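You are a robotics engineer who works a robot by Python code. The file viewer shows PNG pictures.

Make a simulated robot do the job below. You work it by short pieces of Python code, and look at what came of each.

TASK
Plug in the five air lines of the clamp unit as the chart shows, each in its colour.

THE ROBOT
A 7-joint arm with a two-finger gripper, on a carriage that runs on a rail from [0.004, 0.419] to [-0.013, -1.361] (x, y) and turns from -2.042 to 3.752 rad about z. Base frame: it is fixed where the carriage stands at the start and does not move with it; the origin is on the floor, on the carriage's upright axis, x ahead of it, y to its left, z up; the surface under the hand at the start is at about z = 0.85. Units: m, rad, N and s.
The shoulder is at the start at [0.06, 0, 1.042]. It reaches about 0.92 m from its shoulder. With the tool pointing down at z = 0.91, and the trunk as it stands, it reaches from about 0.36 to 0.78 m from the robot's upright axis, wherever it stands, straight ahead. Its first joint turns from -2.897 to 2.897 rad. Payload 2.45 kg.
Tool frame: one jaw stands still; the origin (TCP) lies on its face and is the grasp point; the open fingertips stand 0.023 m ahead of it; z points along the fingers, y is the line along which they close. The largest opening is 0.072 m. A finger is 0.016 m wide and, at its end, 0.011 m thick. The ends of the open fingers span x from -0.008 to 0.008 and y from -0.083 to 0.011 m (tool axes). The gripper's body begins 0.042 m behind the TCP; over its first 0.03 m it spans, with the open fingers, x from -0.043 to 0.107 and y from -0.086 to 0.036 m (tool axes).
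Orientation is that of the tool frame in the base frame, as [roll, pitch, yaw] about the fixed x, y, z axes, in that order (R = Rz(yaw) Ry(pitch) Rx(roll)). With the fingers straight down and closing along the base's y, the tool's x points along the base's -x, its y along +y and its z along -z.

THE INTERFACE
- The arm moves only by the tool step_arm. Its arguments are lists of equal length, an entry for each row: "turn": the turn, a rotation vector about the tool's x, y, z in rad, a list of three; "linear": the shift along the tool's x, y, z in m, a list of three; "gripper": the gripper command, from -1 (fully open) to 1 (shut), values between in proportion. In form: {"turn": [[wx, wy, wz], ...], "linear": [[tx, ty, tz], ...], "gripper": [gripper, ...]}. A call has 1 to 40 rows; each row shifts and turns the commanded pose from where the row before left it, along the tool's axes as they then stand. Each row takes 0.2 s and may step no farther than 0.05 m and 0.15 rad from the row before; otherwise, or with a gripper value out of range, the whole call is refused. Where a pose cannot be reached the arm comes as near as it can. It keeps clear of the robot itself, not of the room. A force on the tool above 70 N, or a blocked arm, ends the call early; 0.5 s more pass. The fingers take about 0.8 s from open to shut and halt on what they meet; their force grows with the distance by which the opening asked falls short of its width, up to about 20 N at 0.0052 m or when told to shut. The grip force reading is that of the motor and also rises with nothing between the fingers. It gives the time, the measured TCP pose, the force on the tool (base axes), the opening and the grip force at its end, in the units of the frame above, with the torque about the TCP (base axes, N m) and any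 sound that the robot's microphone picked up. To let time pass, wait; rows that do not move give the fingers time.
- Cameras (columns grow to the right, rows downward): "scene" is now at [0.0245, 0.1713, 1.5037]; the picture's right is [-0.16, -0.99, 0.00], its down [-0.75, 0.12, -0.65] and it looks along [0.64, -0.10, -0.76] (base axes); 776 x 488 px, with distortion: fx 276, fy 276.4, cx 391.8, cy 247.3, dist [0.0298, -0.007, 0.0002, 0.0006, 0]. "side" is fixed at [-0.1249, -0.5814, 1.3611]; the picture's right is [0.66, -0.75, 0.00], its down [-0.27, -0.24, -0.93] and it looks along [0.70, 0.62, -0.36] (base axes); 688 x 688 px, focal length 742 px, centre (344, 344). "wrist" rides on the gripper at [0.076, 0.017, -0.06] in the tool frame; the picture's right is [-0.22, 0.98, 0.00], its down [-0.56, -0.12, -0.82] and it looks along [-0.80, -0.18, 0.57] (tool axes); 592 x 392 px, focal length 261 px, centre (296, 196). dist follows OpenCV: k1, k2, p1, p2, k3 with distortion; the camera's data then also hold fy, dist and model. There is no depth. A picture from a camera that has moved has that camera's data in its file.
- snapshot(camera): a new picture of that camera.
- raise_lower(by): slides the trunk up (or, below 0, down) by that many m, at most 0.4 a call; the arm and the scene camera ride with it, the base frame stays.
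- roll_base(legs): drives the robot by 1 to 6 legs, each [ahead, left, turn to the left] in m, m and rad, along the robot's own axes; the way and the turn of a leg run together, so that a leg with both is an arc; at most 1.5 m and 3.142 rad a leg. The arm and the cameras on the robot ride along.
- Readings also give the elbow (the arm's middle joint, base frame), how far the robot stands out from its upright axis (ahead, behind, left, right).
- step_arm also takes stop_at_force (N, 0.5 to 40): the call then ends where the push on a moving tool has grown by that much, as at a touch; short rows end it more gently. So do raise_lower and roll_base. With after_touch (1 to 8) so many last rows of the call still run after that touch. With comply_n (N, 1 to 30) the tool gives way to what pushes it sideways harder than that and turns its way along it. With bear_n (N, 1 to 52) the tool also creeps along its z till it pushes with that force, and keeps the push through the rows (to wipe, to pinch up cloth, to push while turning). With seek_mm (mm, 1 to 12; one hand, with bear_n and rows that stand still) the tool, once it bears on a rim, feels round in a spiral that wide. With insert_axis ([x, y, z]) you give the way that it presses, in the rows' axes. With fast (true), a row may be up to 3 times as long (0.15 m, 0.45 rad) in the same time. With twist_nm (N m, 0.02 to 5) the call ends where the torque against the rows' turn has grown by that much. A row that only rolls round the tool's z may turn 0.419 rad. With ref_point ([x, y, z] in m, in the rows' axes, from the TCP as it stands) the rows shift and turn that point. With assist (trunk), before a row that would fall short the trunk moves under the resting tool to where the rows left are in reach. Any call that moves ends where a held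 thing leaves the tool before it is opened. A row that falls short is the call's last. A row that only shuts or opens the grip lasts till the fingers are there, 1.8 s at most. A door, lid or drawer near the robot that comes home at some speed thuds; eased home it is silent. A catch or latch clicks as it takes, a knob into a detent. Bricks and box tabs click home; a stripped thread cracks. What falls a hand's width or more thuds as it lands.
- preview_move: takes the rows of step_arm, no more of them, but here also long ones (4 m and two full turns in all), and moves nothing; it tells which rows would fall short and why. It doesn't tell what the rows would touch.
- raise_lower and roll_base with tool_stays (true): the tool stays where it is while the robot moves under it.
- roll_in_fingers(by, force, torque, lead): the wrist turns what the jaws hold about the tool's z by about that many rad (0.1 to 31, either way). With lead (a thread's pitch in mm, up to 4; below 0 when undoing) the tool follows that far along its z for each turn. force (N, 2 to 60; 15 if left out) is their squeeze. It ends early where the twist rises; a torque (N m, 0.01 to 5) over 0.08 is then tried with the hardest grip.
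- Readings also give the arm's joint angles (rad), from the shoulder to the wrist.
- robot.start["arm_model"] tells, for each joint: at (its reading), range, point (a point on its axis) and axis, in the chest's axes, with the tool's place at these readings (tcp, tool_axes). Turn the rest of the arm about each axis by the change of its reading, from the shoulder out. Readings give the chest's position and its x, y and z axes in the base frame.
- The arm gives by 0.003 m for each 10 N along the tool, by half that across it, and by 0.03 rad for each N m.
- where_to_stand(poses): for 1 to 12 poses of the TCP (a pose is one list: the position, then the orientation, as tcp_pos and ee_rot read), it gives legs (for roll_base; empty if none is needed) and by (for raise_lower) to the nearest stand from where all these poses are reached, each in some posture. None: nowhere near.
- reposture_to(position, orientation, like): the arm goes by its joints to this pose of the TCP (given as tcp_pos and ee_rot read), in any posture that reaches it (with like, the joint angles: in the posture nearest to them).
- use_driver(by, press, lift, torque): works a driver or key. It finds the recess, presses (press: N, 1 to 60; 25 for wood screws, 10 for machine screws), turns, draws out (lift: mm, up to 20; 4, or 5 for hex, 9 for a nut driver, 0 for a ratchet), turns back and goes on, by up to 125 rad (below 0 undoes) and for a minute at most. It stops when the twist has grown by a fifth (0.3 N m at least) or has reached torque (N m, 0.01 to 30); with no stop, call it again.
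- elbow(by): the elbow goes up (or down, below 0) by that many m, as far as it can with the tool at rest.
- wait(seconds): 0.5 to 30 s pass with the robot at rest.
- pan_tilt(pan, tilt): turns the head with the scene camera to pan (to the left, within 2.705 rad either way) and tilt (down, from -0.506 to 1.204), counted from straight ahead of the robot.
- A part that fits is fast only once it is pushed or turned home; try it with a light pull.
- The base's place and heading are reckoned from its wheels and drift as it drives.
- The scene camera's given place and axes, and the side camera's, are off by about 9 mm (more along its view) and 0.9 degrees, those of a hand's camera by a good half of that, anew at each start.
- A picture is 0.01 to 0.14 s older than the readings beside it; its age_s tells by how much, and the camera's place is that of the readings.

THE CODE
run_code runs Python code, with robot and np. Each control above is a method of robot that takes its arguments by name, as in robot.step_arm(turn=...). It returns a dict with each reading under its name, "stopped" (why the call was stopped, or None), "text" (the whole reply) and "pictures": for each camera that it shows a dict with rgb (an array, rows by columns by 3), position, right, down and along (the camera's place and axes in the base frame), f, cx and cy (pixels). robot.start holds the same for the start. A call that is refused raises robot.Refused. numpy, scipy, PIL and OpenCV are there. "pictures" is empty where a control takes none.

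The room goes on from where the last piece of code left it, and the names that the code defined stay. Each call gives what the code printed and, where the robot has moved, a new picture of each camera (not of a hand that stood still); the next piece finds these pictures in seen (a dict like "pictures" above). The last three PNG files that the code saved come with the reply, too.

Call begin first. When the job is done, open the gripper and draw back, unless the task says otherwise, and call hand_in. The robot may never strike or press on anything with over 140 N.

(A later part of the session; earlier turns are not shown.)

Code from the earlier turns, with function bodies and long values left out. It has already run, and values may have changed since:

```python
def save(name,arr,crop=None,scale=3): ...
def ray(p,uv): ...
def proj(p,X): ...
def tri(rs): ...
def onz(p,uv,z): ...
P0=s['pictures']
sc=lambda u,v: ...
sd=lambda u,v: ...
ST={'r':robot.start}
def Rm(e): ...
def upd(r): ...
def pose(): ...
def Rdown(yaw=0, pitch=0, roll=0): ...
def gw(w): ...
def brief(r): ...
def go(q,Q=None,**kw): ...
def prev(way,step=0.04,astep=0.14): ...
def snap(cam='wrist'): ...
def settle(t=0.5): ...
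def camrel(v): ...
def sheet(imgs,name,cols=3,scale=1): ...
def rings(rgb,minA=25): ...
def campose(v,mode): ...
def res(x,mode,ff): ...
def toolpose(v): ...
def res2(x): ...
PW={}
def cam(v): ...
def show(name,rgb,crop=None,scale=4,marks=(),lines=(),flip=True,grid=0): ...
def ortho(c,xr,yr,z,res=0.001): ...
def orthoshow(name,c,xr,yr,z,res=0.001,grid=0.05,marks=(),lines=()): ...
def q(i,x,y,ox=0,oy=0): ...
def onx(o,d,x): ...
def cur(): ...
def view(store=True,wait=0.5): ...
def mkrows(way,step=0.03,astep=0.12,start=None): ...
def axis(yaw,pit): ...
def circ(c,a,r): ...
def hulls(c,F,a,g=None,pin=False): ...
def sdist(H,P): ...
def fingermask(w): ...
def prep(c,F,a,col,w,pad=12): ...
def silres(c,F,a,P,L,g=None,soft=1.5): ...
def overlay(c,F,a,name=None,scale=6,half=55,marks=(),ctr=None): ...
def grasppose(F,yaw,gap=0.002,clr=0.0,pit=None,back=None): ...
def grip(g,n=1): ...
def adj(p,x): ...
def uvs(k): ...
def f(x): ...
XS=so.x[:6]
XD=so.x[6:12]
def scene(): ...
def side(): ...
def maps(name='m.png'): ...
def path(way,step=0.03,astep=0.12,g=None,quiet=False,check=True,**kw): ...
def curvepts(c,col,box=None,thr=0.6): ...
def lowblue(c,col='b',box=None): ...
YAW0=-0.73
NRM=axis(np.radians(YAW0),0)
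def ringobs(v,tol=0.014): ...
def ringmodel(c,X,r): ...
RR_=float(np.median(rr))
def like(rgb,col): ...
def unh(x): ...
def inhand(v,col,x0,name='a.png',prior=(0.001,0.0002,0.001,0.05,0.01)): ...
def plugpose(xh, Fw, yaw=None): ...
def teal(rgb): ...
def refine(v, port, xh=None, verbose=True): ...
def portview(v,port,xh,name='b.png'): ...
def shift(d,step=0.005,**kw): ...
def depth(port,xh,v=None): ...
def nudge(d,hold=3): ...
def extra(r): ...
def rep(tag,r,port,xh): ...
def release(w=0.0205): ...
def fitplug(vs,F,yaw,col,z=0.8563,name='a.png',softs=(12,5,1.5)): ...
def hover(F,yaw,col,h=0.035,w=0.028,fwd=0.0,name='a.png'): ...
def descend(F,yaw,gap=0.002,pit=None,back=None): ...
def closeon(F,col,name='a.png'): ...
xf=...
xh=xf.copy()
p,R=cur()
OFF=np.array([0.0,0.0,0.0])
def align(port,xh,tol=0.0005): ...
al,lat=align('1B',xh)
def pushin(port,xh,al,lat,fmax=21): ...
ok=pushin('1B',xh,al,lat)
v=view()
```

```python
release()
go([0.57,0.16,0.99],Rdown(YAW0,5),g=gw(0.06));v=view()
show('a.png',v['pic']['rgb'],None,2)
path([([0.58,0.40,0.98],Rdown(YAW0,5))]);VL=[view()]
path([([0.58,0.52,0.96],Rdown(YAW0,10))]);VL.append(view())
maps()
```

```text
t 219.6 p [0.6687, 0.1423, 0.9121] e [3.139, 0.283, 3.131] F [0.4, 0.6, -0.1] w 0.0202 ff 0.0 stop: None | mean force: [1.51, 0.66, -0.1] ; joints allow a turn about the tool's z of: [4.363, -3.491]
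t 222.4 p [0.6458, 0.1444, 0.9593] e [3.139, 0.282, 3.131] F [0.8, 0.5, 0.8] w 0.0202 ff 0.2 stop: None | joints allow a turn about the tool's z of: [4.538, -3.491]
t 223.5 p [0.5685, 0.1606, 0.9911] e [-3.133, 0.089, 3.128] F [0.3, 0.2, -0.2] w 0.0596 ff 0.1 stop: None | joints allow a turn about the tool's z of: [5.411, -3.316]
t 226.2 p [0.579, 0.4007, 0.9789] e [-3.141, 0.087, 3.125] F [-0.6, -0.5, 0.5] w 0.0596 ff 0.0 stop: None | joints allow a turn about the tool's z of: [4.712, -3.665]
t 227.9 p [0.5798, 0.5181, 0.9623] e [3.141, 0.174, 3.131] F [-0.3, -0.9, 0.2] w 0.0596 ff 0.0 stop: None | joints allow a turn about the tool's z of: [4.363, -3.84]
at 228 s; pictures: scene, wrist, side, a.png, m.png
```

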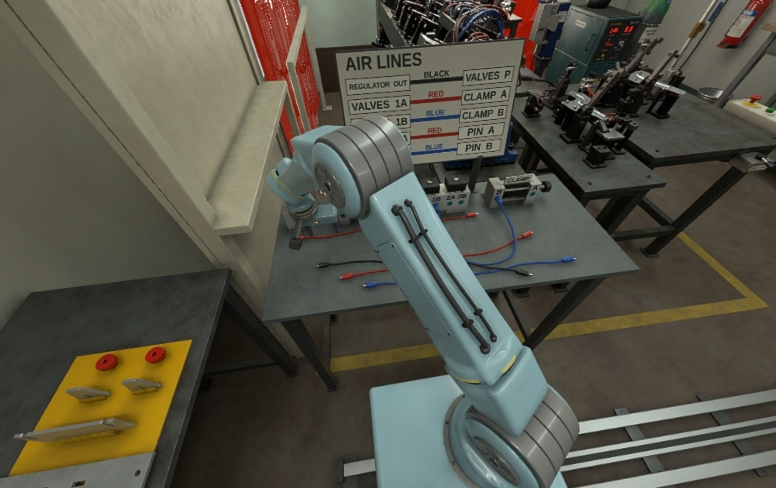

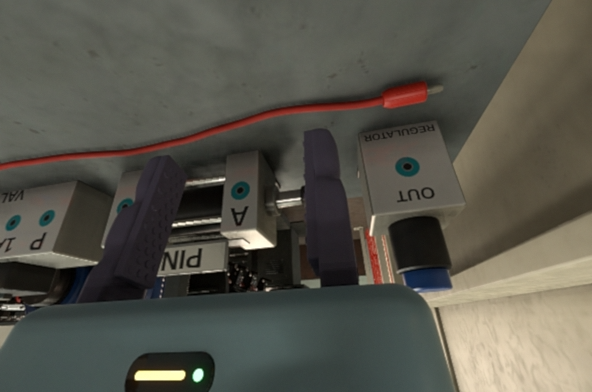

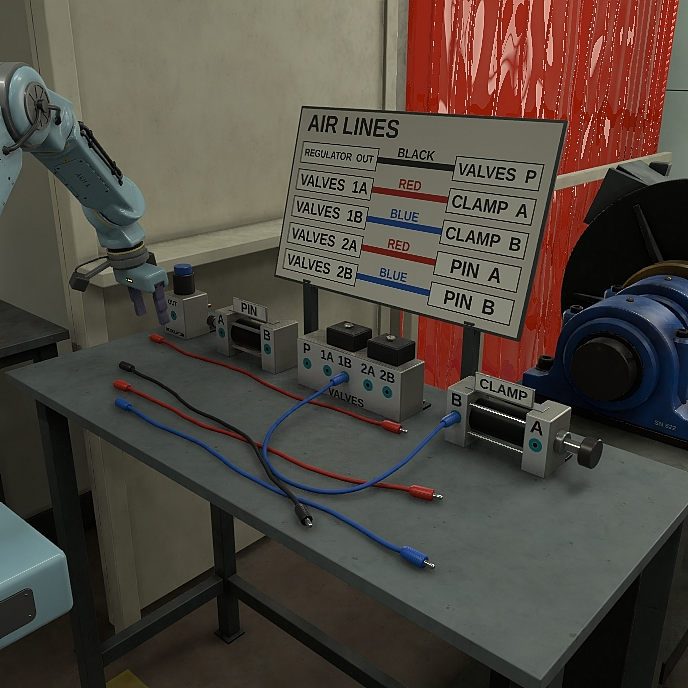

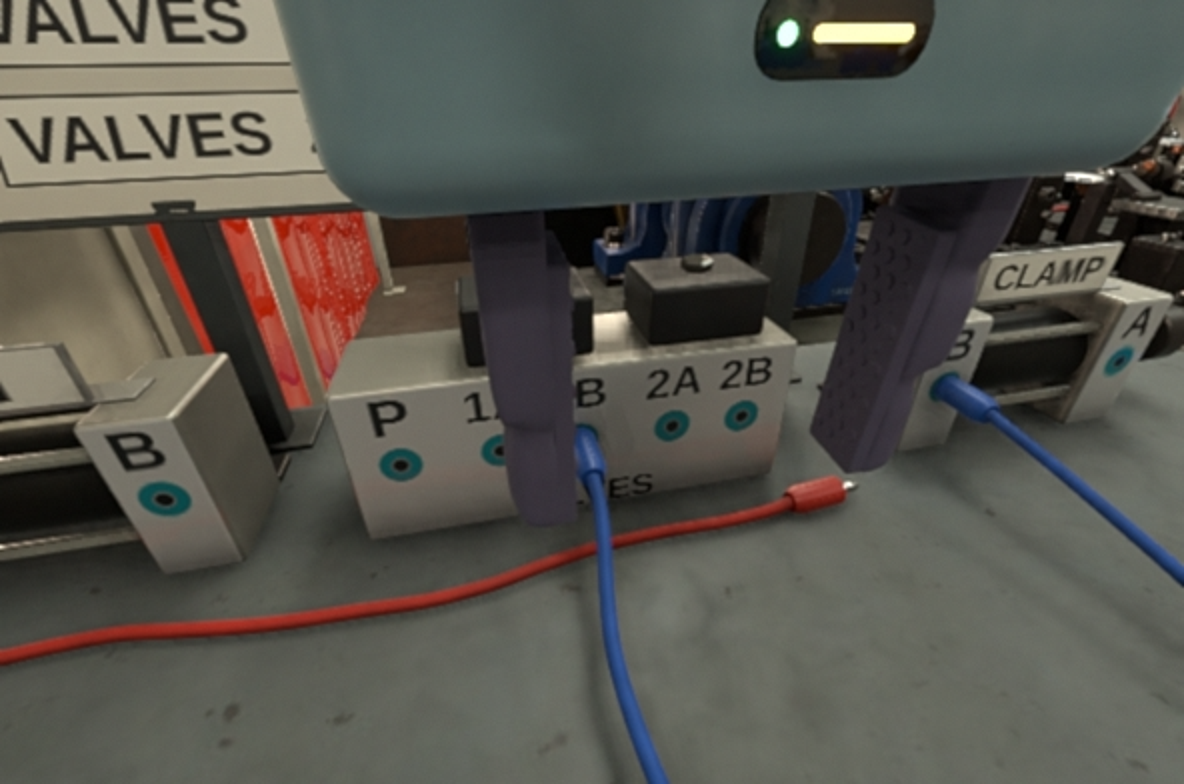

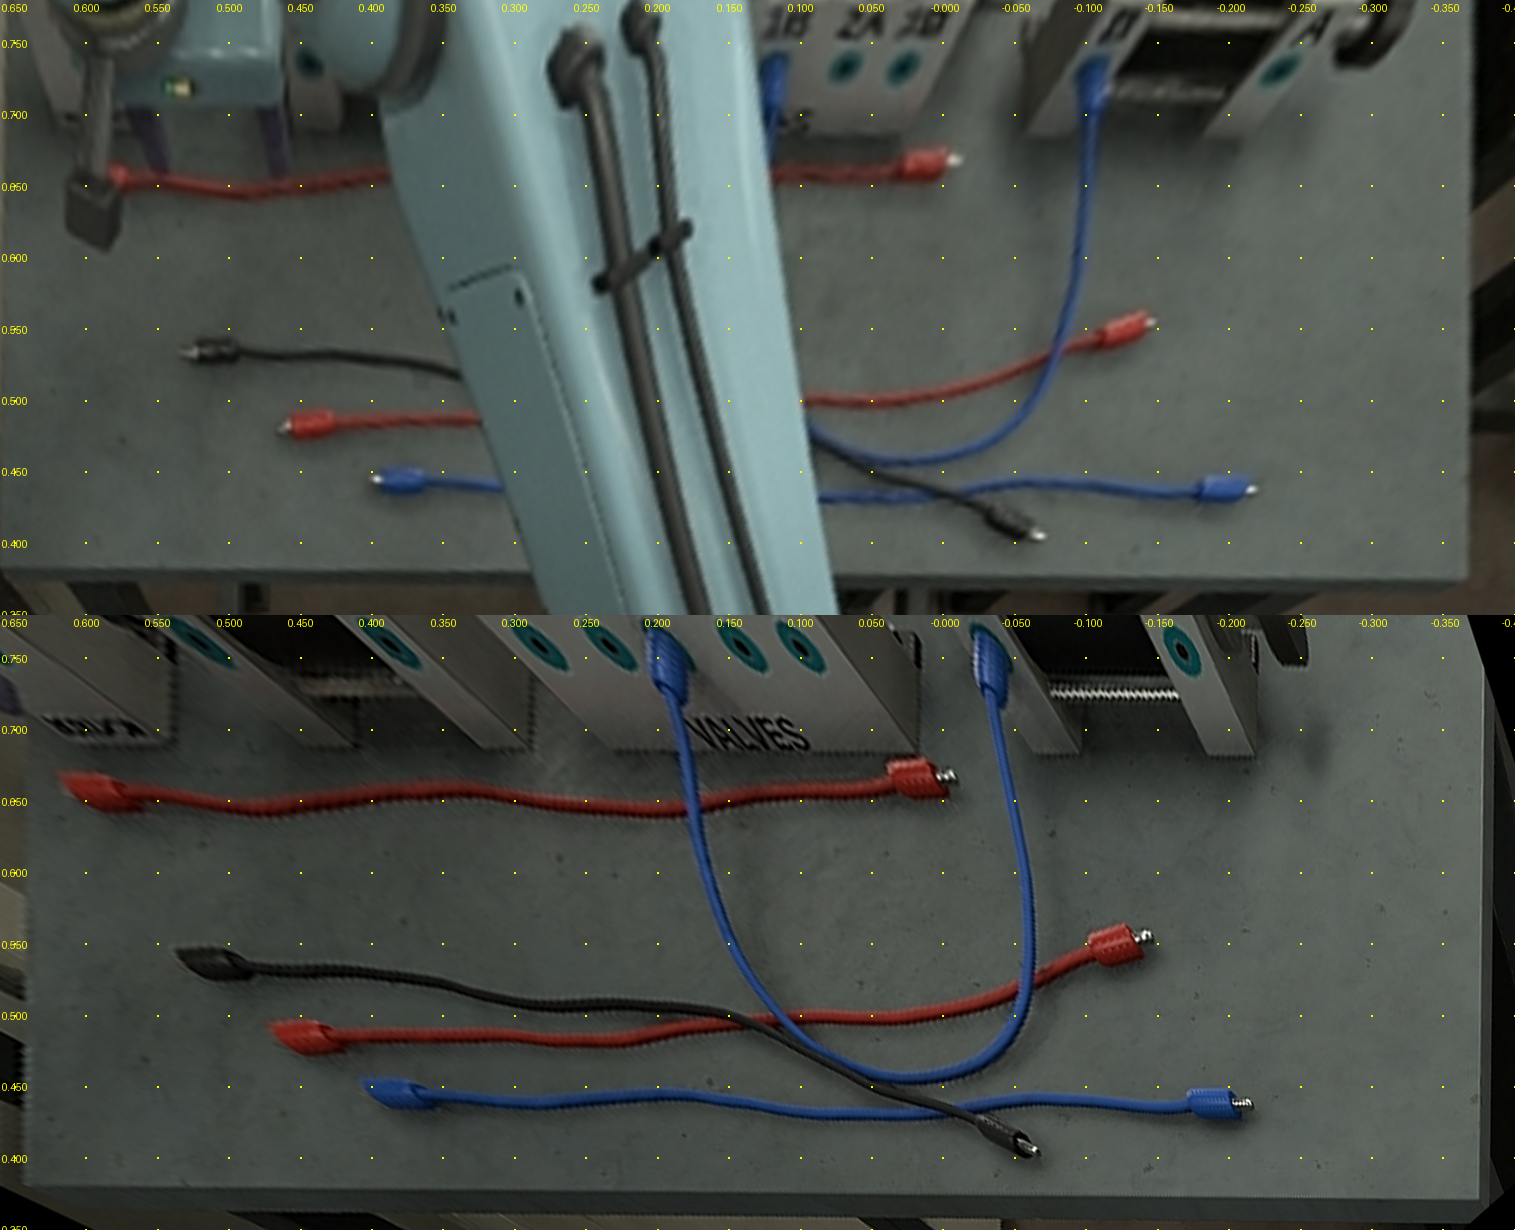

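```python
a0=adj(P0['scene'],XS);b0=adj(P0['side'],XD)
show('a.png',a0['rgb'],(110,60,290,280),5,flip=False,grid=10)
show('b.png',b0['rgb'],(50,190,310,350),5,flip=False,grid=10)
path([([0.62,0.555,0.95],Rdown(YAW0,14))],quiet=True);VL.append(view())
path([([0.60,0.47,0.95],Rdown(15,14))],quiet=True);VL.append(view())
path([([0.60,0.40,0.95],Rdown(0,14))],quiet=True);VL.append(view())
sheet([v['pic']['rgb'][::-1,::-1] for v in VL],'c.png',3,1)
for v in VL:
    c=cam(v)
    for k,x,y,A in ringobs(v):
        o,d=ray(c,(x,y));m=ringmodel(c,PW[k],RR_);dist=np.linalg.norm(PW[k]-o)*np.sqrt(m[2]/A)
        print(k,'by z',onz(c,(x,y),0.894),'by size',o+d*dist)
```

```text
OUT by z [0.696  0.5877 0.894 ] by size [0.6967 0.5883 0.8935]
PINA by z [0.6949 0.4406 0.894 ] by size [0.697  0.4408 0.8925]
PINB by z [0.6939 0.3167 0.894 ] by size [0.6955 0.316  0.8929]
1A by z [0.6927 0.1734 0.894 ] by size [0.6928 0.1733 0.8939]
2B by z [0.6914 0.0489 0.894 ] by size [0.6885 0.0544 0.896 ]
OUT by z [0.6974 0.5882 0.894 ] by size [0.7027 0.5896 0.8911]
PINA by z [0.6955 0.4397 0.894 ] by size [0.6962 0.4393 0.8936]
P by z [0.6938 0.2163 0.894 ] by size [0.6903 0.2219 0.896 ]
1A by z [0.6936 0.1694 0.894 ] by size [0.6923 0.1718 0.8947]
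PINB by z [0.6936 0.3144 0.894 ] by size [0.6906 0.3192 0.8957]
OUT by z [0.6955 0.587  0.894 ] by size [0.6963 0.5876 0.8936]
PINA by z [0.6942 0.4393 0.894 ] by size [0.6948 0.4392 0.8937]
PINB by z [0.6932 0.3146 0.894 ] by size [0.6922 0.3153 0.8945]
PINA by z [0.696 0.441 0.894] by size [0.6951 0.4409 0.8945]
PINB by z [0.6949 0.3161 0.894 ] by size [0.6944 0.3163 0.8943]
P by z [0.694  0.2179 0.894 ] by size [0.6934 0.2185 0.8943]
1A by z [0.6937 0.1711 0.894 ] by size [0.689  0.1775 0.8965]
at 233 s; pictures: scene, wrist, side, a.png, b.png, c.png
```

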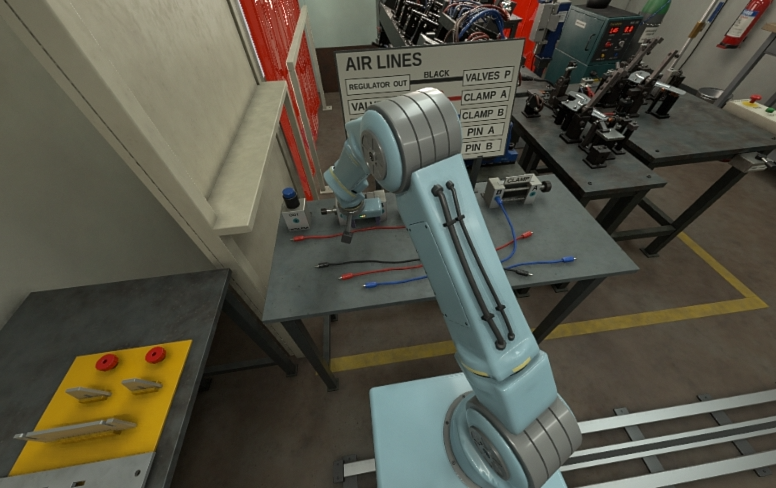

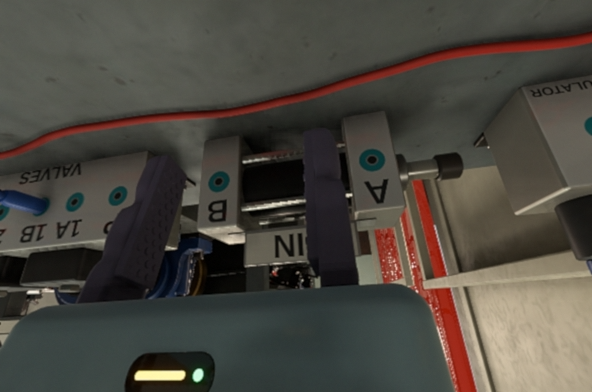

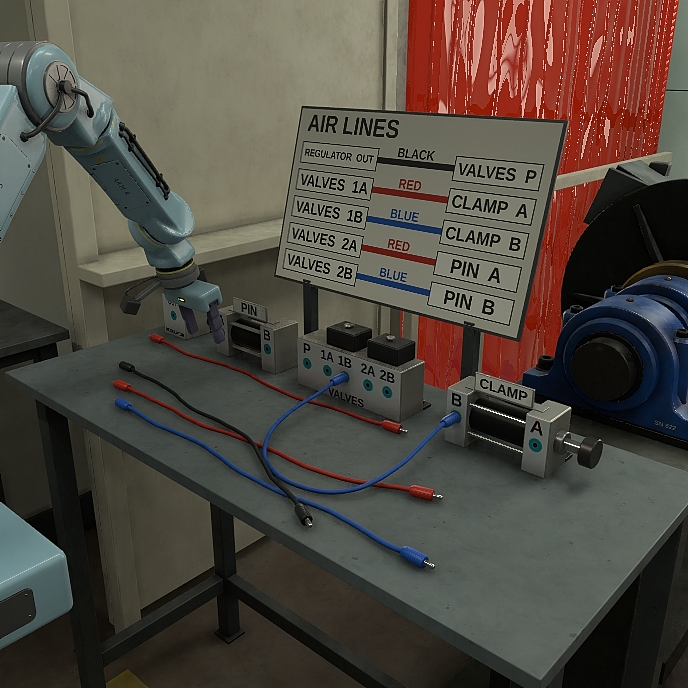

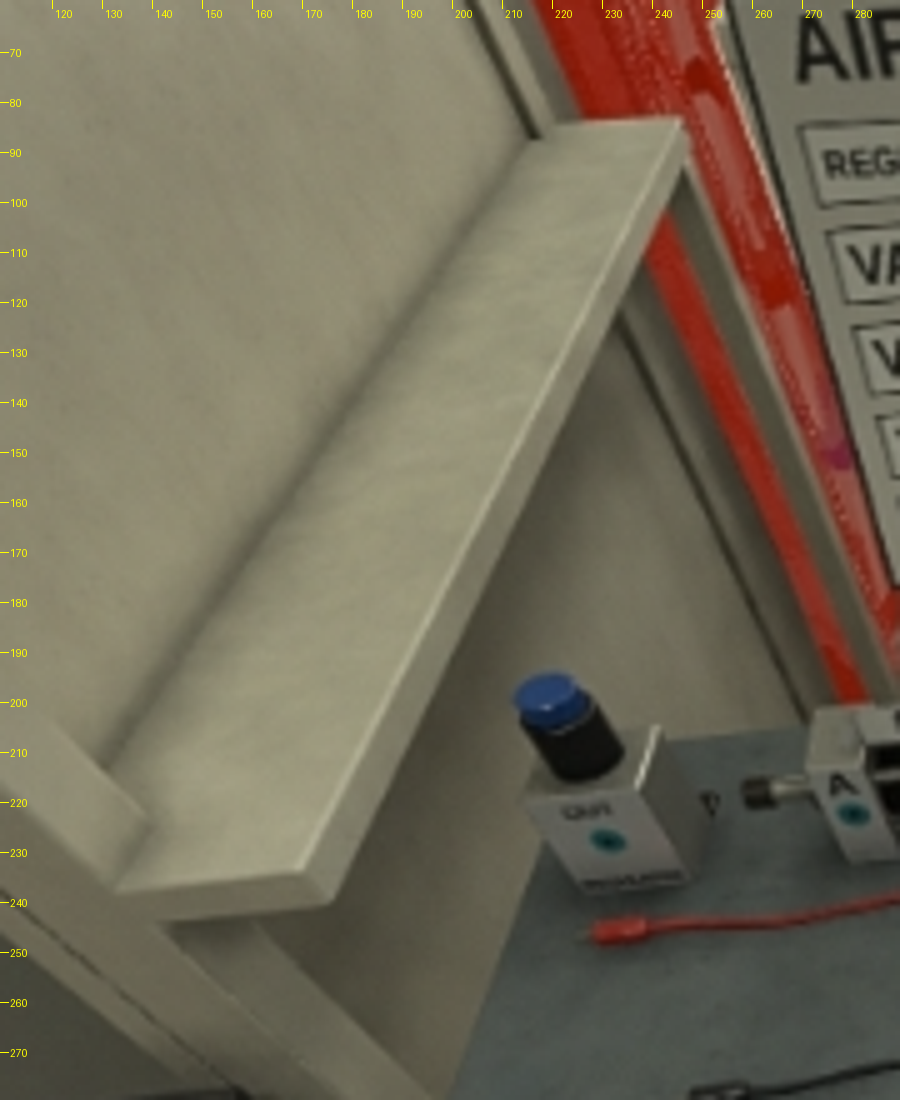

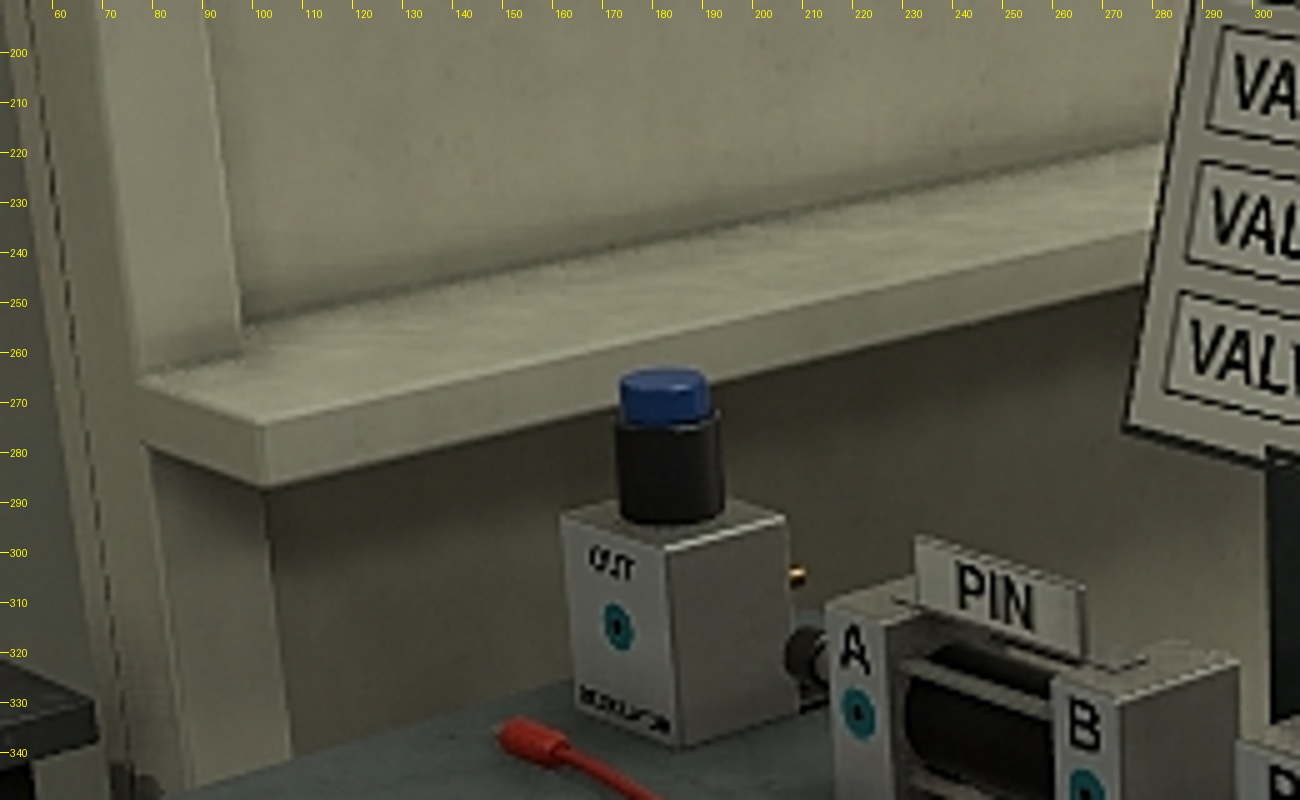

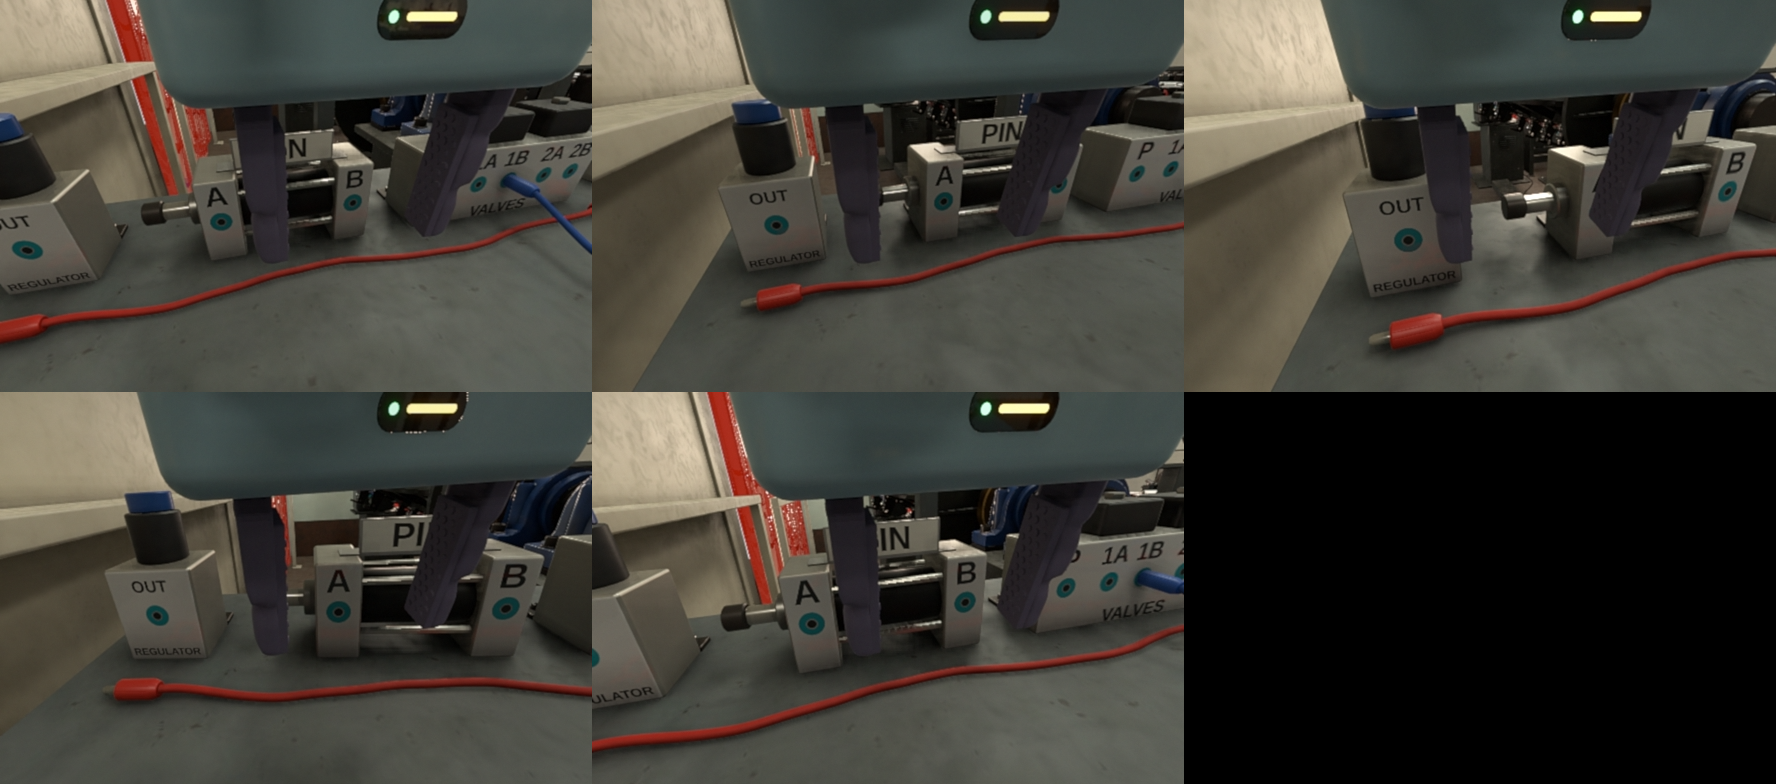

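```python
PW['OUT']=np.array([0.6970,0.5878,0.8937]);PW['PINA']=np.array([0.6954,0.4400,0.8938]);PW['PINB']=np.array([0.6940,0.3158,0.8939])
print('ledge corner top',tri([ray(a0,(169.5,233.5)),ray(b0,(102,274))]),'bottom',tri([ray(a0,(175.5,240)),ray(b0,(103,287))]))
print('ledge at wall',tri([ray(a0,(132.5,237.5)),ray(b0,(77.5,266))]), onz(a0,(245.5,83.5),1.0))
fl=lambda x,y:(591-x,391-y)
print('knob top',tri([ray(cam(VL[1]),fl(754-592,104)),ray(cam(VL[3]),fl(148,494-392))]))
print('bonnet top mid',tri([ray(cam(VL[1]),fl(760-592,119)),ray(cam(VL[3]),fl(153,512-392))]))
for uv in (fl(733-592,122),fl(787-592,118)):
    o,d=ray(cam(VL[1]),uv);X=np.array([0.727,0.5875,0.975]);print(np.linalg.norm(np.cross((X-o),d)))
F1,y1=fitplug([VL[1],VL[2],VL[3]],(0.654,0.60),90,'r',name='a.png')
orthoshow('b.png',cam(VL[3]),(0.6,0.72),(0.3,0.66),0.853,0.0003,0.02)
```

```text
ledge corner top (array([0.613 , 0.6879, 0.9744]), [np.float64(0.0006534377664473369), np.float64(0.0006534377664473242)]) bottom (array([0.6122, 0.6878, 0.9489]), [np.float64(0.00022326353419895836), np.float64(0.0002232635341985877)])
ledge at wall (array([0.6129, 0.7766, 0.9748]), [np.float64(0.0003472978598430828), np.float64(0.0003472978598431351)]) [1.5704 0.6506 1.    ]
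knob top (array([0.7285, 0.589 , 0.9865]), [np.float64(0.0002450697157329805), np.float64(0.0002450697157331862)])
bonnet top mid (array([0.7267, 0.5872, 0.9738]), [np.float64(0.0010543721634985563), np.float64(0.0010543721634987573)])
0.01884319134940452
0.020821425098479226
plug [0.6535 0.6025 0.8563] yaw 90.4 cost 74.5
at 233 s; pictures: a.png, b.png
```

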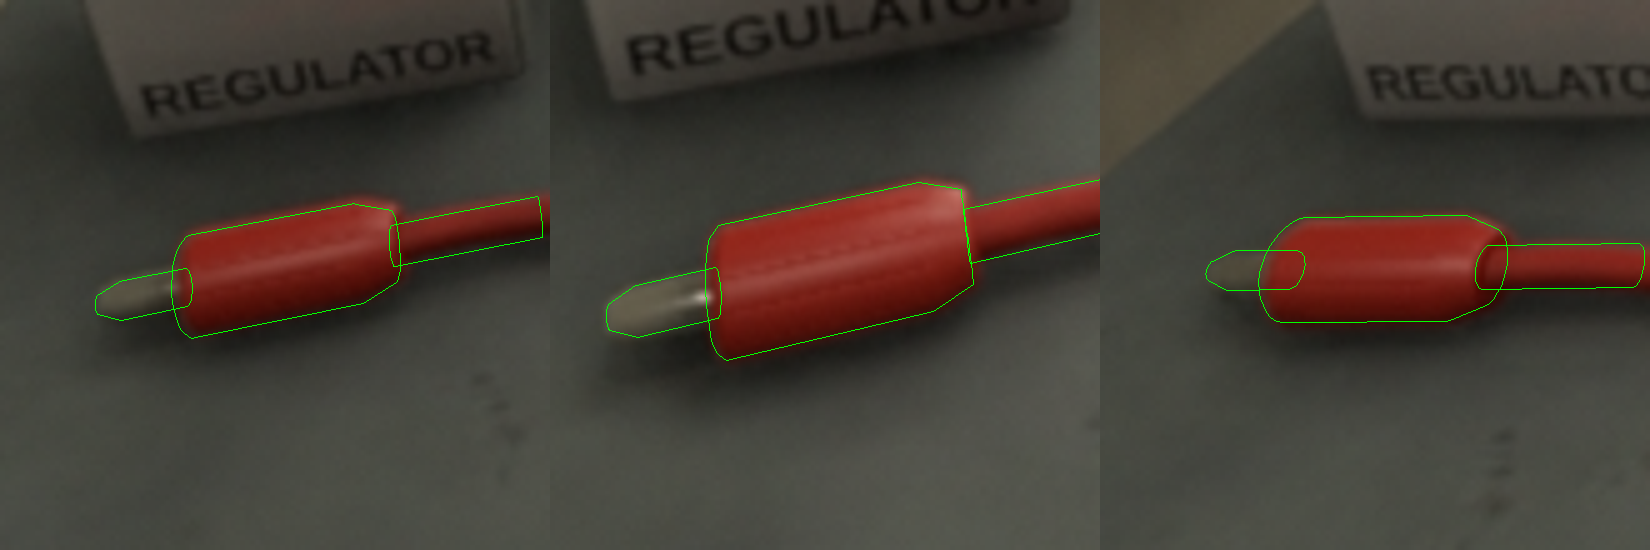

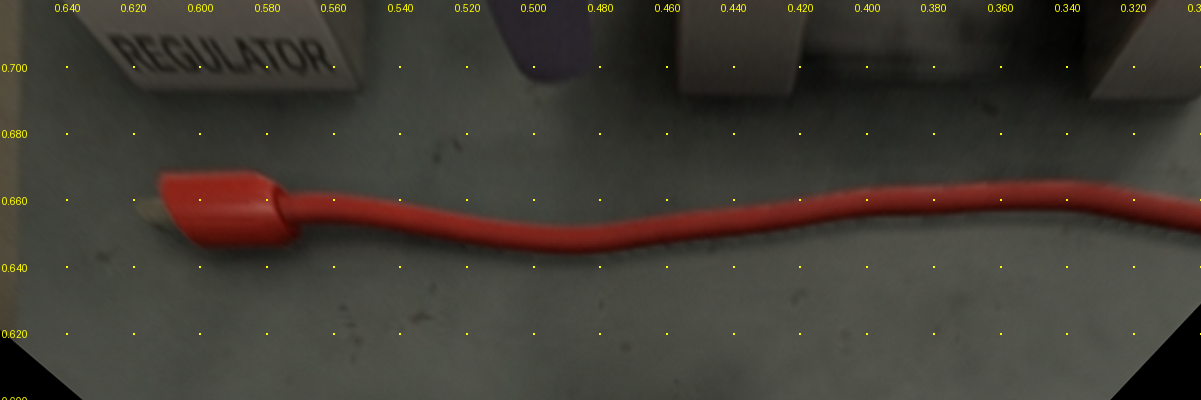

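```python
go([0.56,0.38,1.0],Rdown(0,10),quiet=True,g=gw(0.02))
r=upd(robot.roll_base(legs=[[0,0.12,0]]));brief(r);print(r['robot x, y, heading'])
def reloc(vs):
    global OFF
    D=[]
    for v in vs:
        c=cam(v)
        for k,x,y,A in ringobs(v):
            if A>150: D.append(onz(c,(x,y),PW[k][2])-PW[k]);print(k,np.round(D[-1]*1000,1),end=' | ')
    OFF=np.median(D,0);print('\nOFF',OFF)
go([0.60,0.50,0.96],Rdown(0,10),quiet=True);va=view()
go([0.60,0.39,0.96],Rdown(0,10),quiet=True);vb=view()
reloc([va,vb])
path([([0.60,0.48,0.99],Rdown(-80,0)),([0.645,0.505,0.93],Rdown(-80,0))],step=0.015);v=view()
orthoshow('a.png',cam(va),(0.6,0.72),(0.4,0.64),0.853,0.0003,0.02)
```

```text
t 235.2 p [0.5593, 0.4998, 0.9999] e [3.141, 0.18, 3.14] F [0.5, 0.7, -0.5] w 0.0196 ff 0.0 stop: None | 
[0.0071, 0.3201, -0.005]
OUT [2.1 1.2 0. ] | PINB [ 2.1 -1.3  0. ] | P [ 1.9 -1.8  0. ] | PINA [-0.9  0.4  0. ] | P [-0.9  0.5  0. ] | 1A [-0.7  0.1  0. ] | 2A [-0.6  0.4  0. ] | 
OFF [-0.0006  0.0004  0.    ]
t 242.5 p [0.6473, 0.5052, 0.9324] e [-3.136, -0.002, 1.749] F [-0.9, -0.9, -0.1] w 0.0196 ff 0.0 stop: None | joints allow a turn about the tool's z of: [3.142, -4.887]
at 243 s; pictures: scene, wrist, side, a.png
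```

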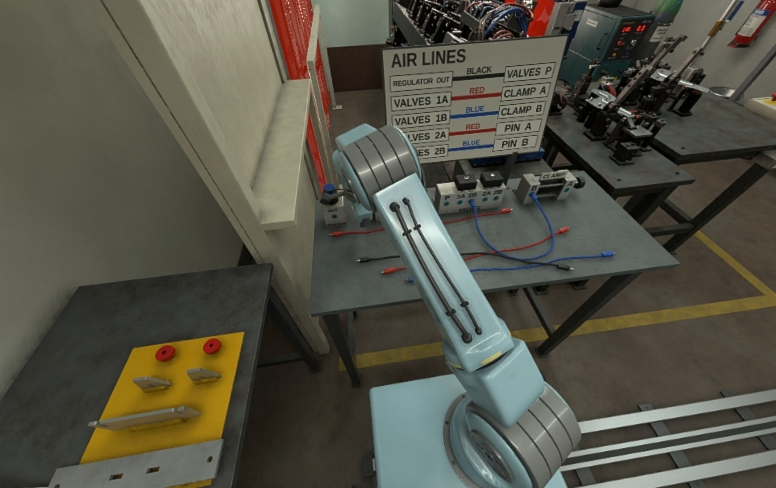

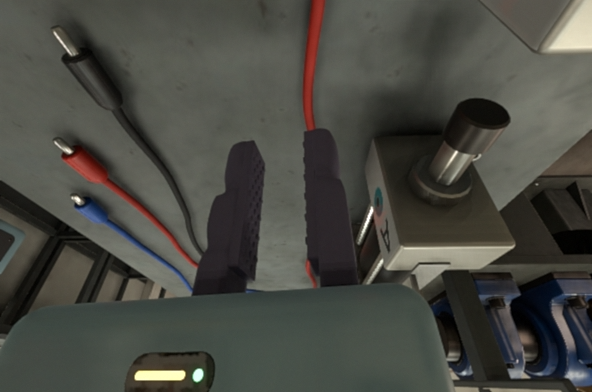

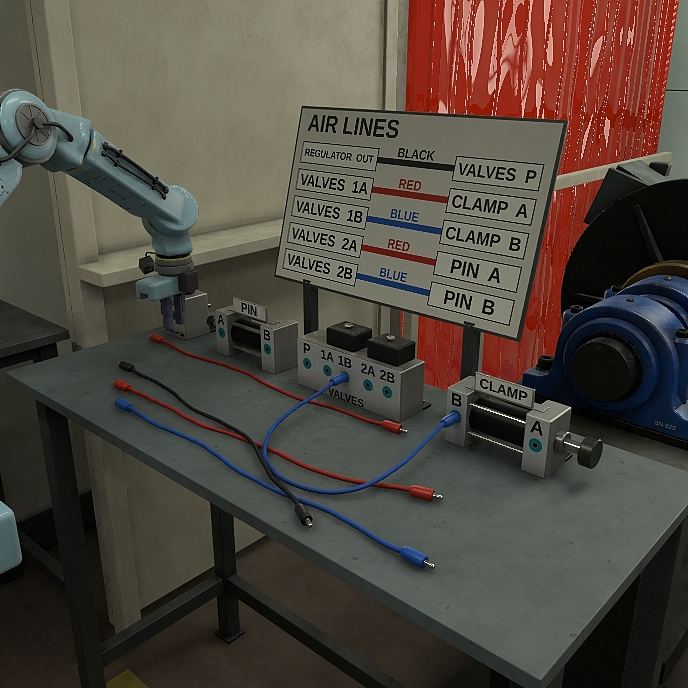

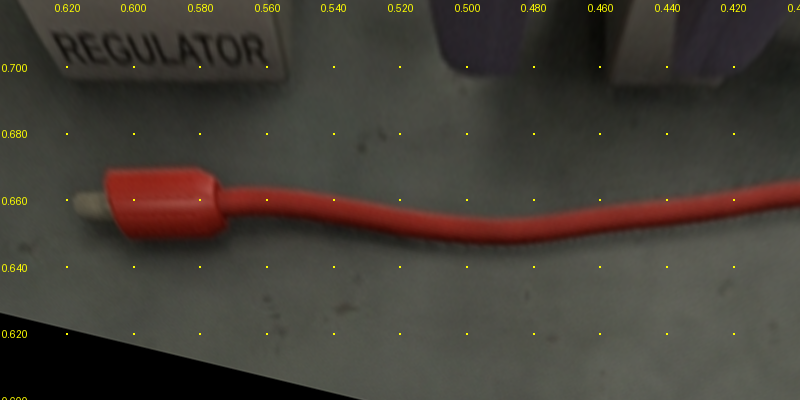

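```python
go([0.6565,0.511,0.895],Rdown(-82,0),step=0.005,stop_at_force=3);v=view()
c=cam(v);Pp=curvepts(c,'r',(250,0,340,135),0.7)
for row in (20,50,80,100,115,125):
    k=Pp[:,1]==row
    if k.any(): print(row,onz(c,Pp[k].mean(0),0.8528))
print(toolpose(v)[0])
```

```text
t 244.9 p [0.6583, 0.51, 0.8939] e [3.141, 0.004, 1.705] F [0.2, 0.5, -0.3] w 0.0196 ff 0.0 stop: None | joints allow a turn about the tool's z of: [3.142, -4.887]
20 [0.6551 0.5512 0.8528]
50 [0.6546 0.5413 0.8528]
80 [0.6534 0.5295 0.8528]
100 [0.652  0.5203 0.8528]
115 [0.6509 0.5124 0.8528]
125 [0.6503 0.5066 0.8528]
[0.6575 0.5105 0.8944]
at 245 s; pictures: scene, wrist, side
```

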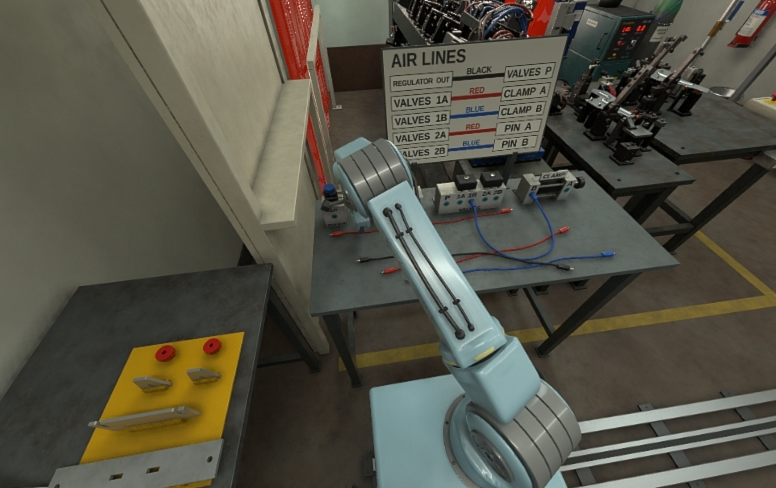

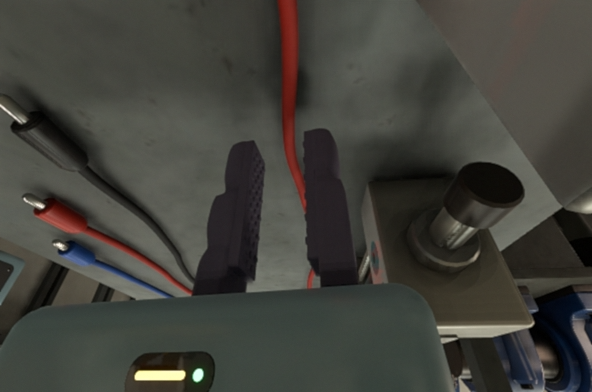

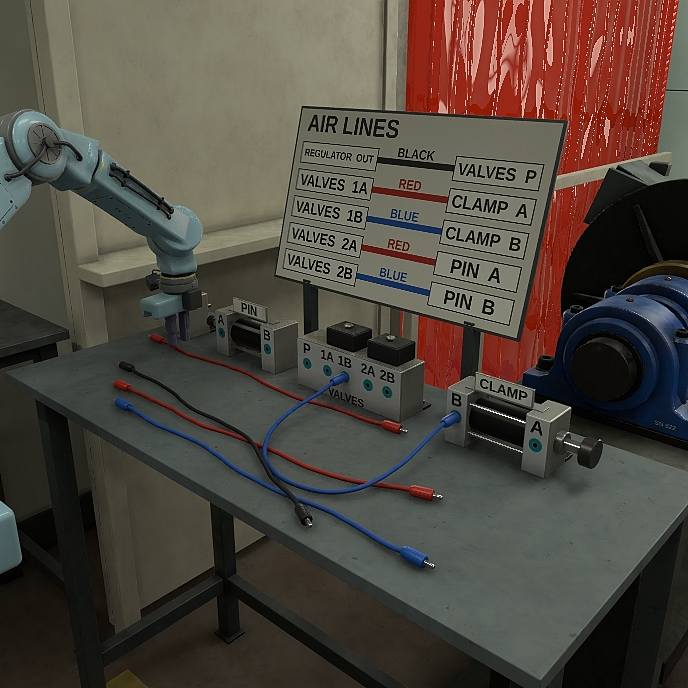

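```python
go([0.6578,0.511,0.879],Rdown(-82,0),step=0.004,stop_at_force=3);view()
r=go([0.6578,0.511,0.870],Rdown(-82,0),step=0.0008,stop_at_force=2.0,check=False);v=view();z=toolpose(v)[0][2];print(z)
if z<0.8752:
    grip(gw(0.003));v=view();brief(ST['r'])
    show('a.png',v['pic']['rgb'],(220,60,380,220),5)
    p,R=cur()
    path([(p+[0,0,0.004],R),([0.592,0.505,p[2]+0.004],Rdown(-90,0))],step=0.004);v=view()
maps()
```

```text
t 246.9 p [0.6577, 0.5116, 0.8795] e [3.141, 0.004, 1.705] F [1.1, 0.3, 0.0] w 0.0196 ff 0.1 stop: None | joints allow a turn about the tool's z of: [3.142, -4.887]
t 249.8 p [0.657, 0.5107, 0.872] e [3.141, 0.002, 1.716] F [1.3, 0.0, 0.0] w 0.0196 ff 0.0 stop: stopped in row 10: the force on the tool changed by as much as was asked; the commanded pose now lies on the row's line, as far along as the tool got | joints allow a turn about the tool's z of: [3.142, -4.887] ; stopped in row 10: the force on the tool changed by as much as was asked; the commanded pose now lies on the row's line, as far along as the tool got
0.8730262816287434
t 251.5 p [0.6564, 0.5105, 0.8728] e [3.141, 0.002, 1.716] F [0.2, 0.1, -0.2] w 0.0055 ff 5.6 stop: None | mean force: [-0.03, -0.01, 0.07] ; joints allow a turn about the tool's z of: [3.142, -4.887]
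t 252.0 p [0.6564, 0.5105, 0.8728] e [3.141, 0.002, 1.716] F [0.5, 0.2, 0.6] w 0.0055 ff 5.6 stop: None | mean force: [0.06, -0.38, 0.25]
t 256.1 p [0.594, 0.506, 0.8764] e [3.14, -0.01, 1.569] F [0.4, -0.5, -0.7] w 0.0055 ff 5.7 stop: None | joints allow a turn about the tool's z of: [3.142, -5.236]
at 257 s; pictures: scene, wrist, side, a.png, m.png
```

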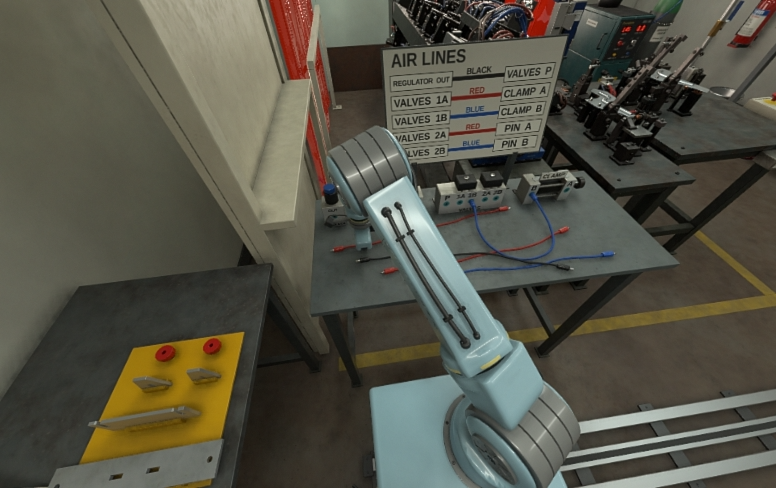

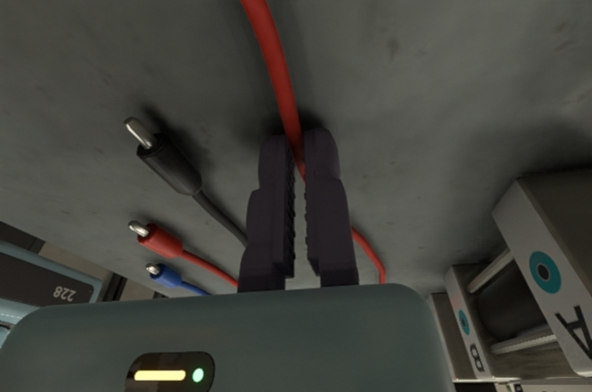

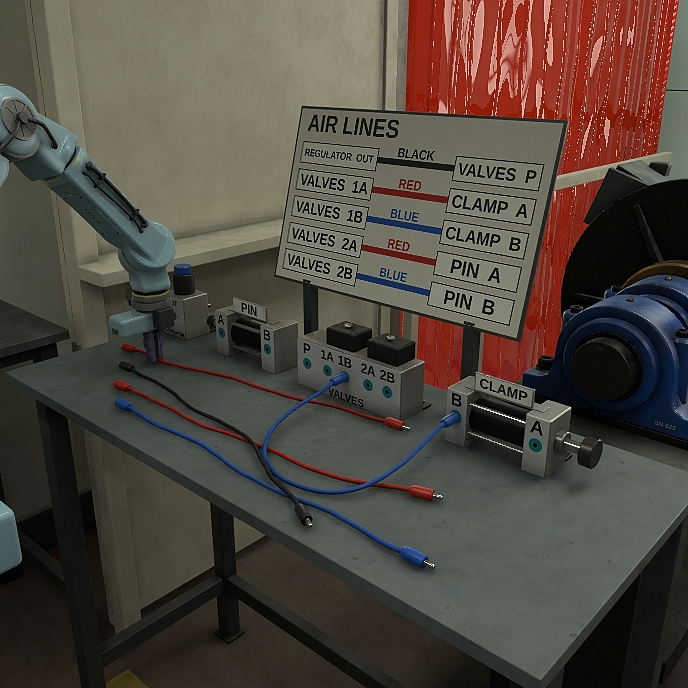

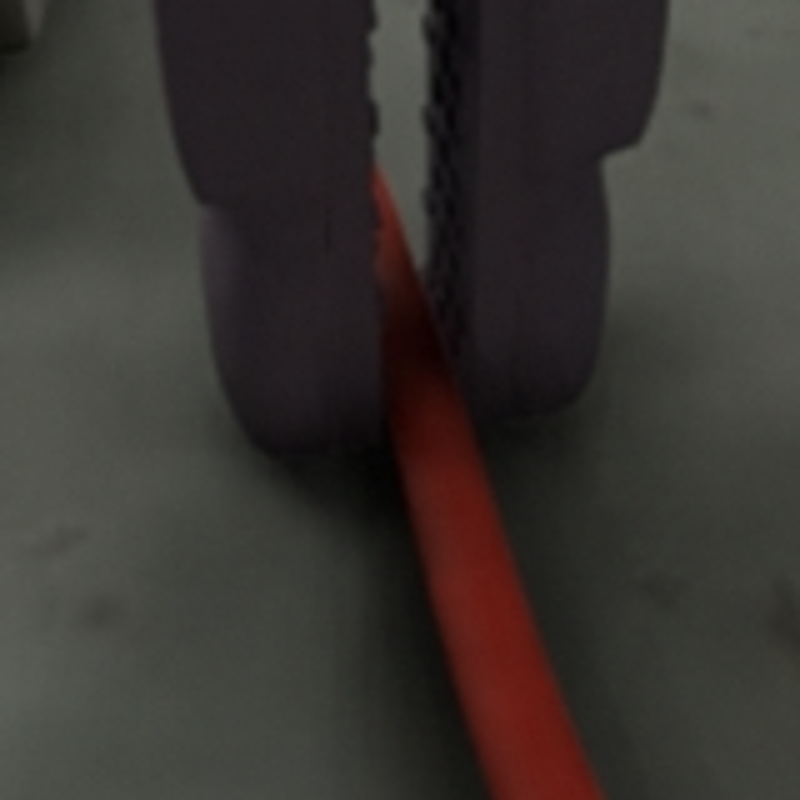

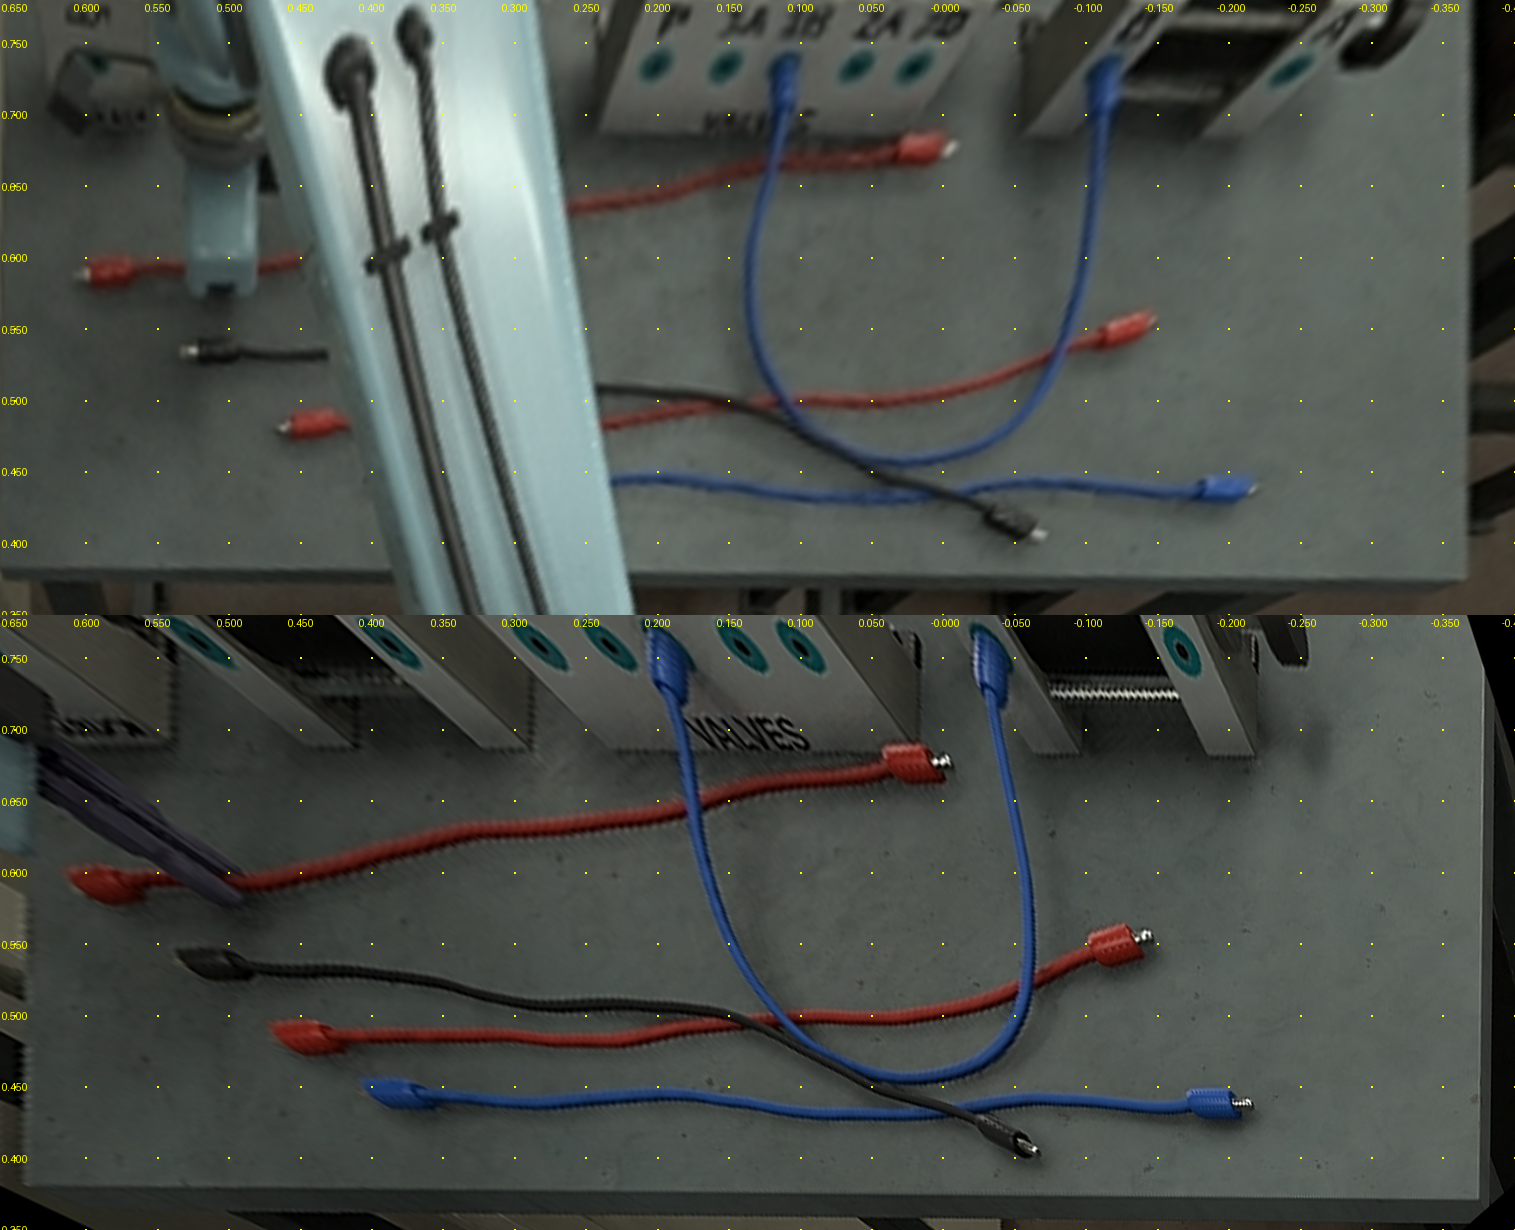

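```python
p,R=cur();go(p+[0,0,-0.002],R,step=0.002,check=False,quiet=True)
grip(gw(0.02));p,R=cur()
path([(p+R[:,1]*0.003,R),(p+R[:,1]*0.003+[0,0,0.06],R)],step=0.008,quiet=True)
path([([0.60,0.40,0.98],Rdown(-85,0)),([0.625,0.235,0.96],Rdown(-80,0)),([0.643,0.235,0.905],Rdown(-80,0))],step=0.015);v=view()
def hosepts(v,col,box=(230,0,360,135),rows=(20,50,80,100,115,125)):
    c=cam(v);Pp=curvepts(c,col,box,0.7);out=[]
    for row in rows:
        k=Pp[:,1]==row
        if k.any(): out.append(onz(c,Pp[k].mean(0),0.8528));print(row,out[-1])
    print('tcp',toolpose(v)[0]);return np.array(out)
H=hosepts(v,'r')
```

```text
t 258.1 p [0.5929, 0.5044, 0.8755] e [3.14, -0.01, 1.569] F [-0.1, -0.3, -0.1] w 0.0203 ff 0.0 stop: None | mean force: [0.08, -0.09, 0.07] ; joints allow a turn about the tool's z of: [3.142, -5.236]
t 265.5 p [0.6452, 0.2356, 0.9097] e [-3.139, -0.001, 1.744] F [0.5, 0.3, -0.5] w 0.0203 ff 0.0 stop: None | joints allow a turn about the tool's z of: [3.665, -4.538]
20 [0.6364 0.2702 0.8528]
50 [0.6378 0.2587 0.8528]
80 [0.6394 0.245  0.8528]
100 [0.6407 0.2343 0.8528]
115 [0.6416 0.2252 0.8528]
125 [0.6421 0.2185 0.8528]
tcp [0.6454 0.2348 0.909 ]
at 266 s; pictures: scene, wrist, side
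```

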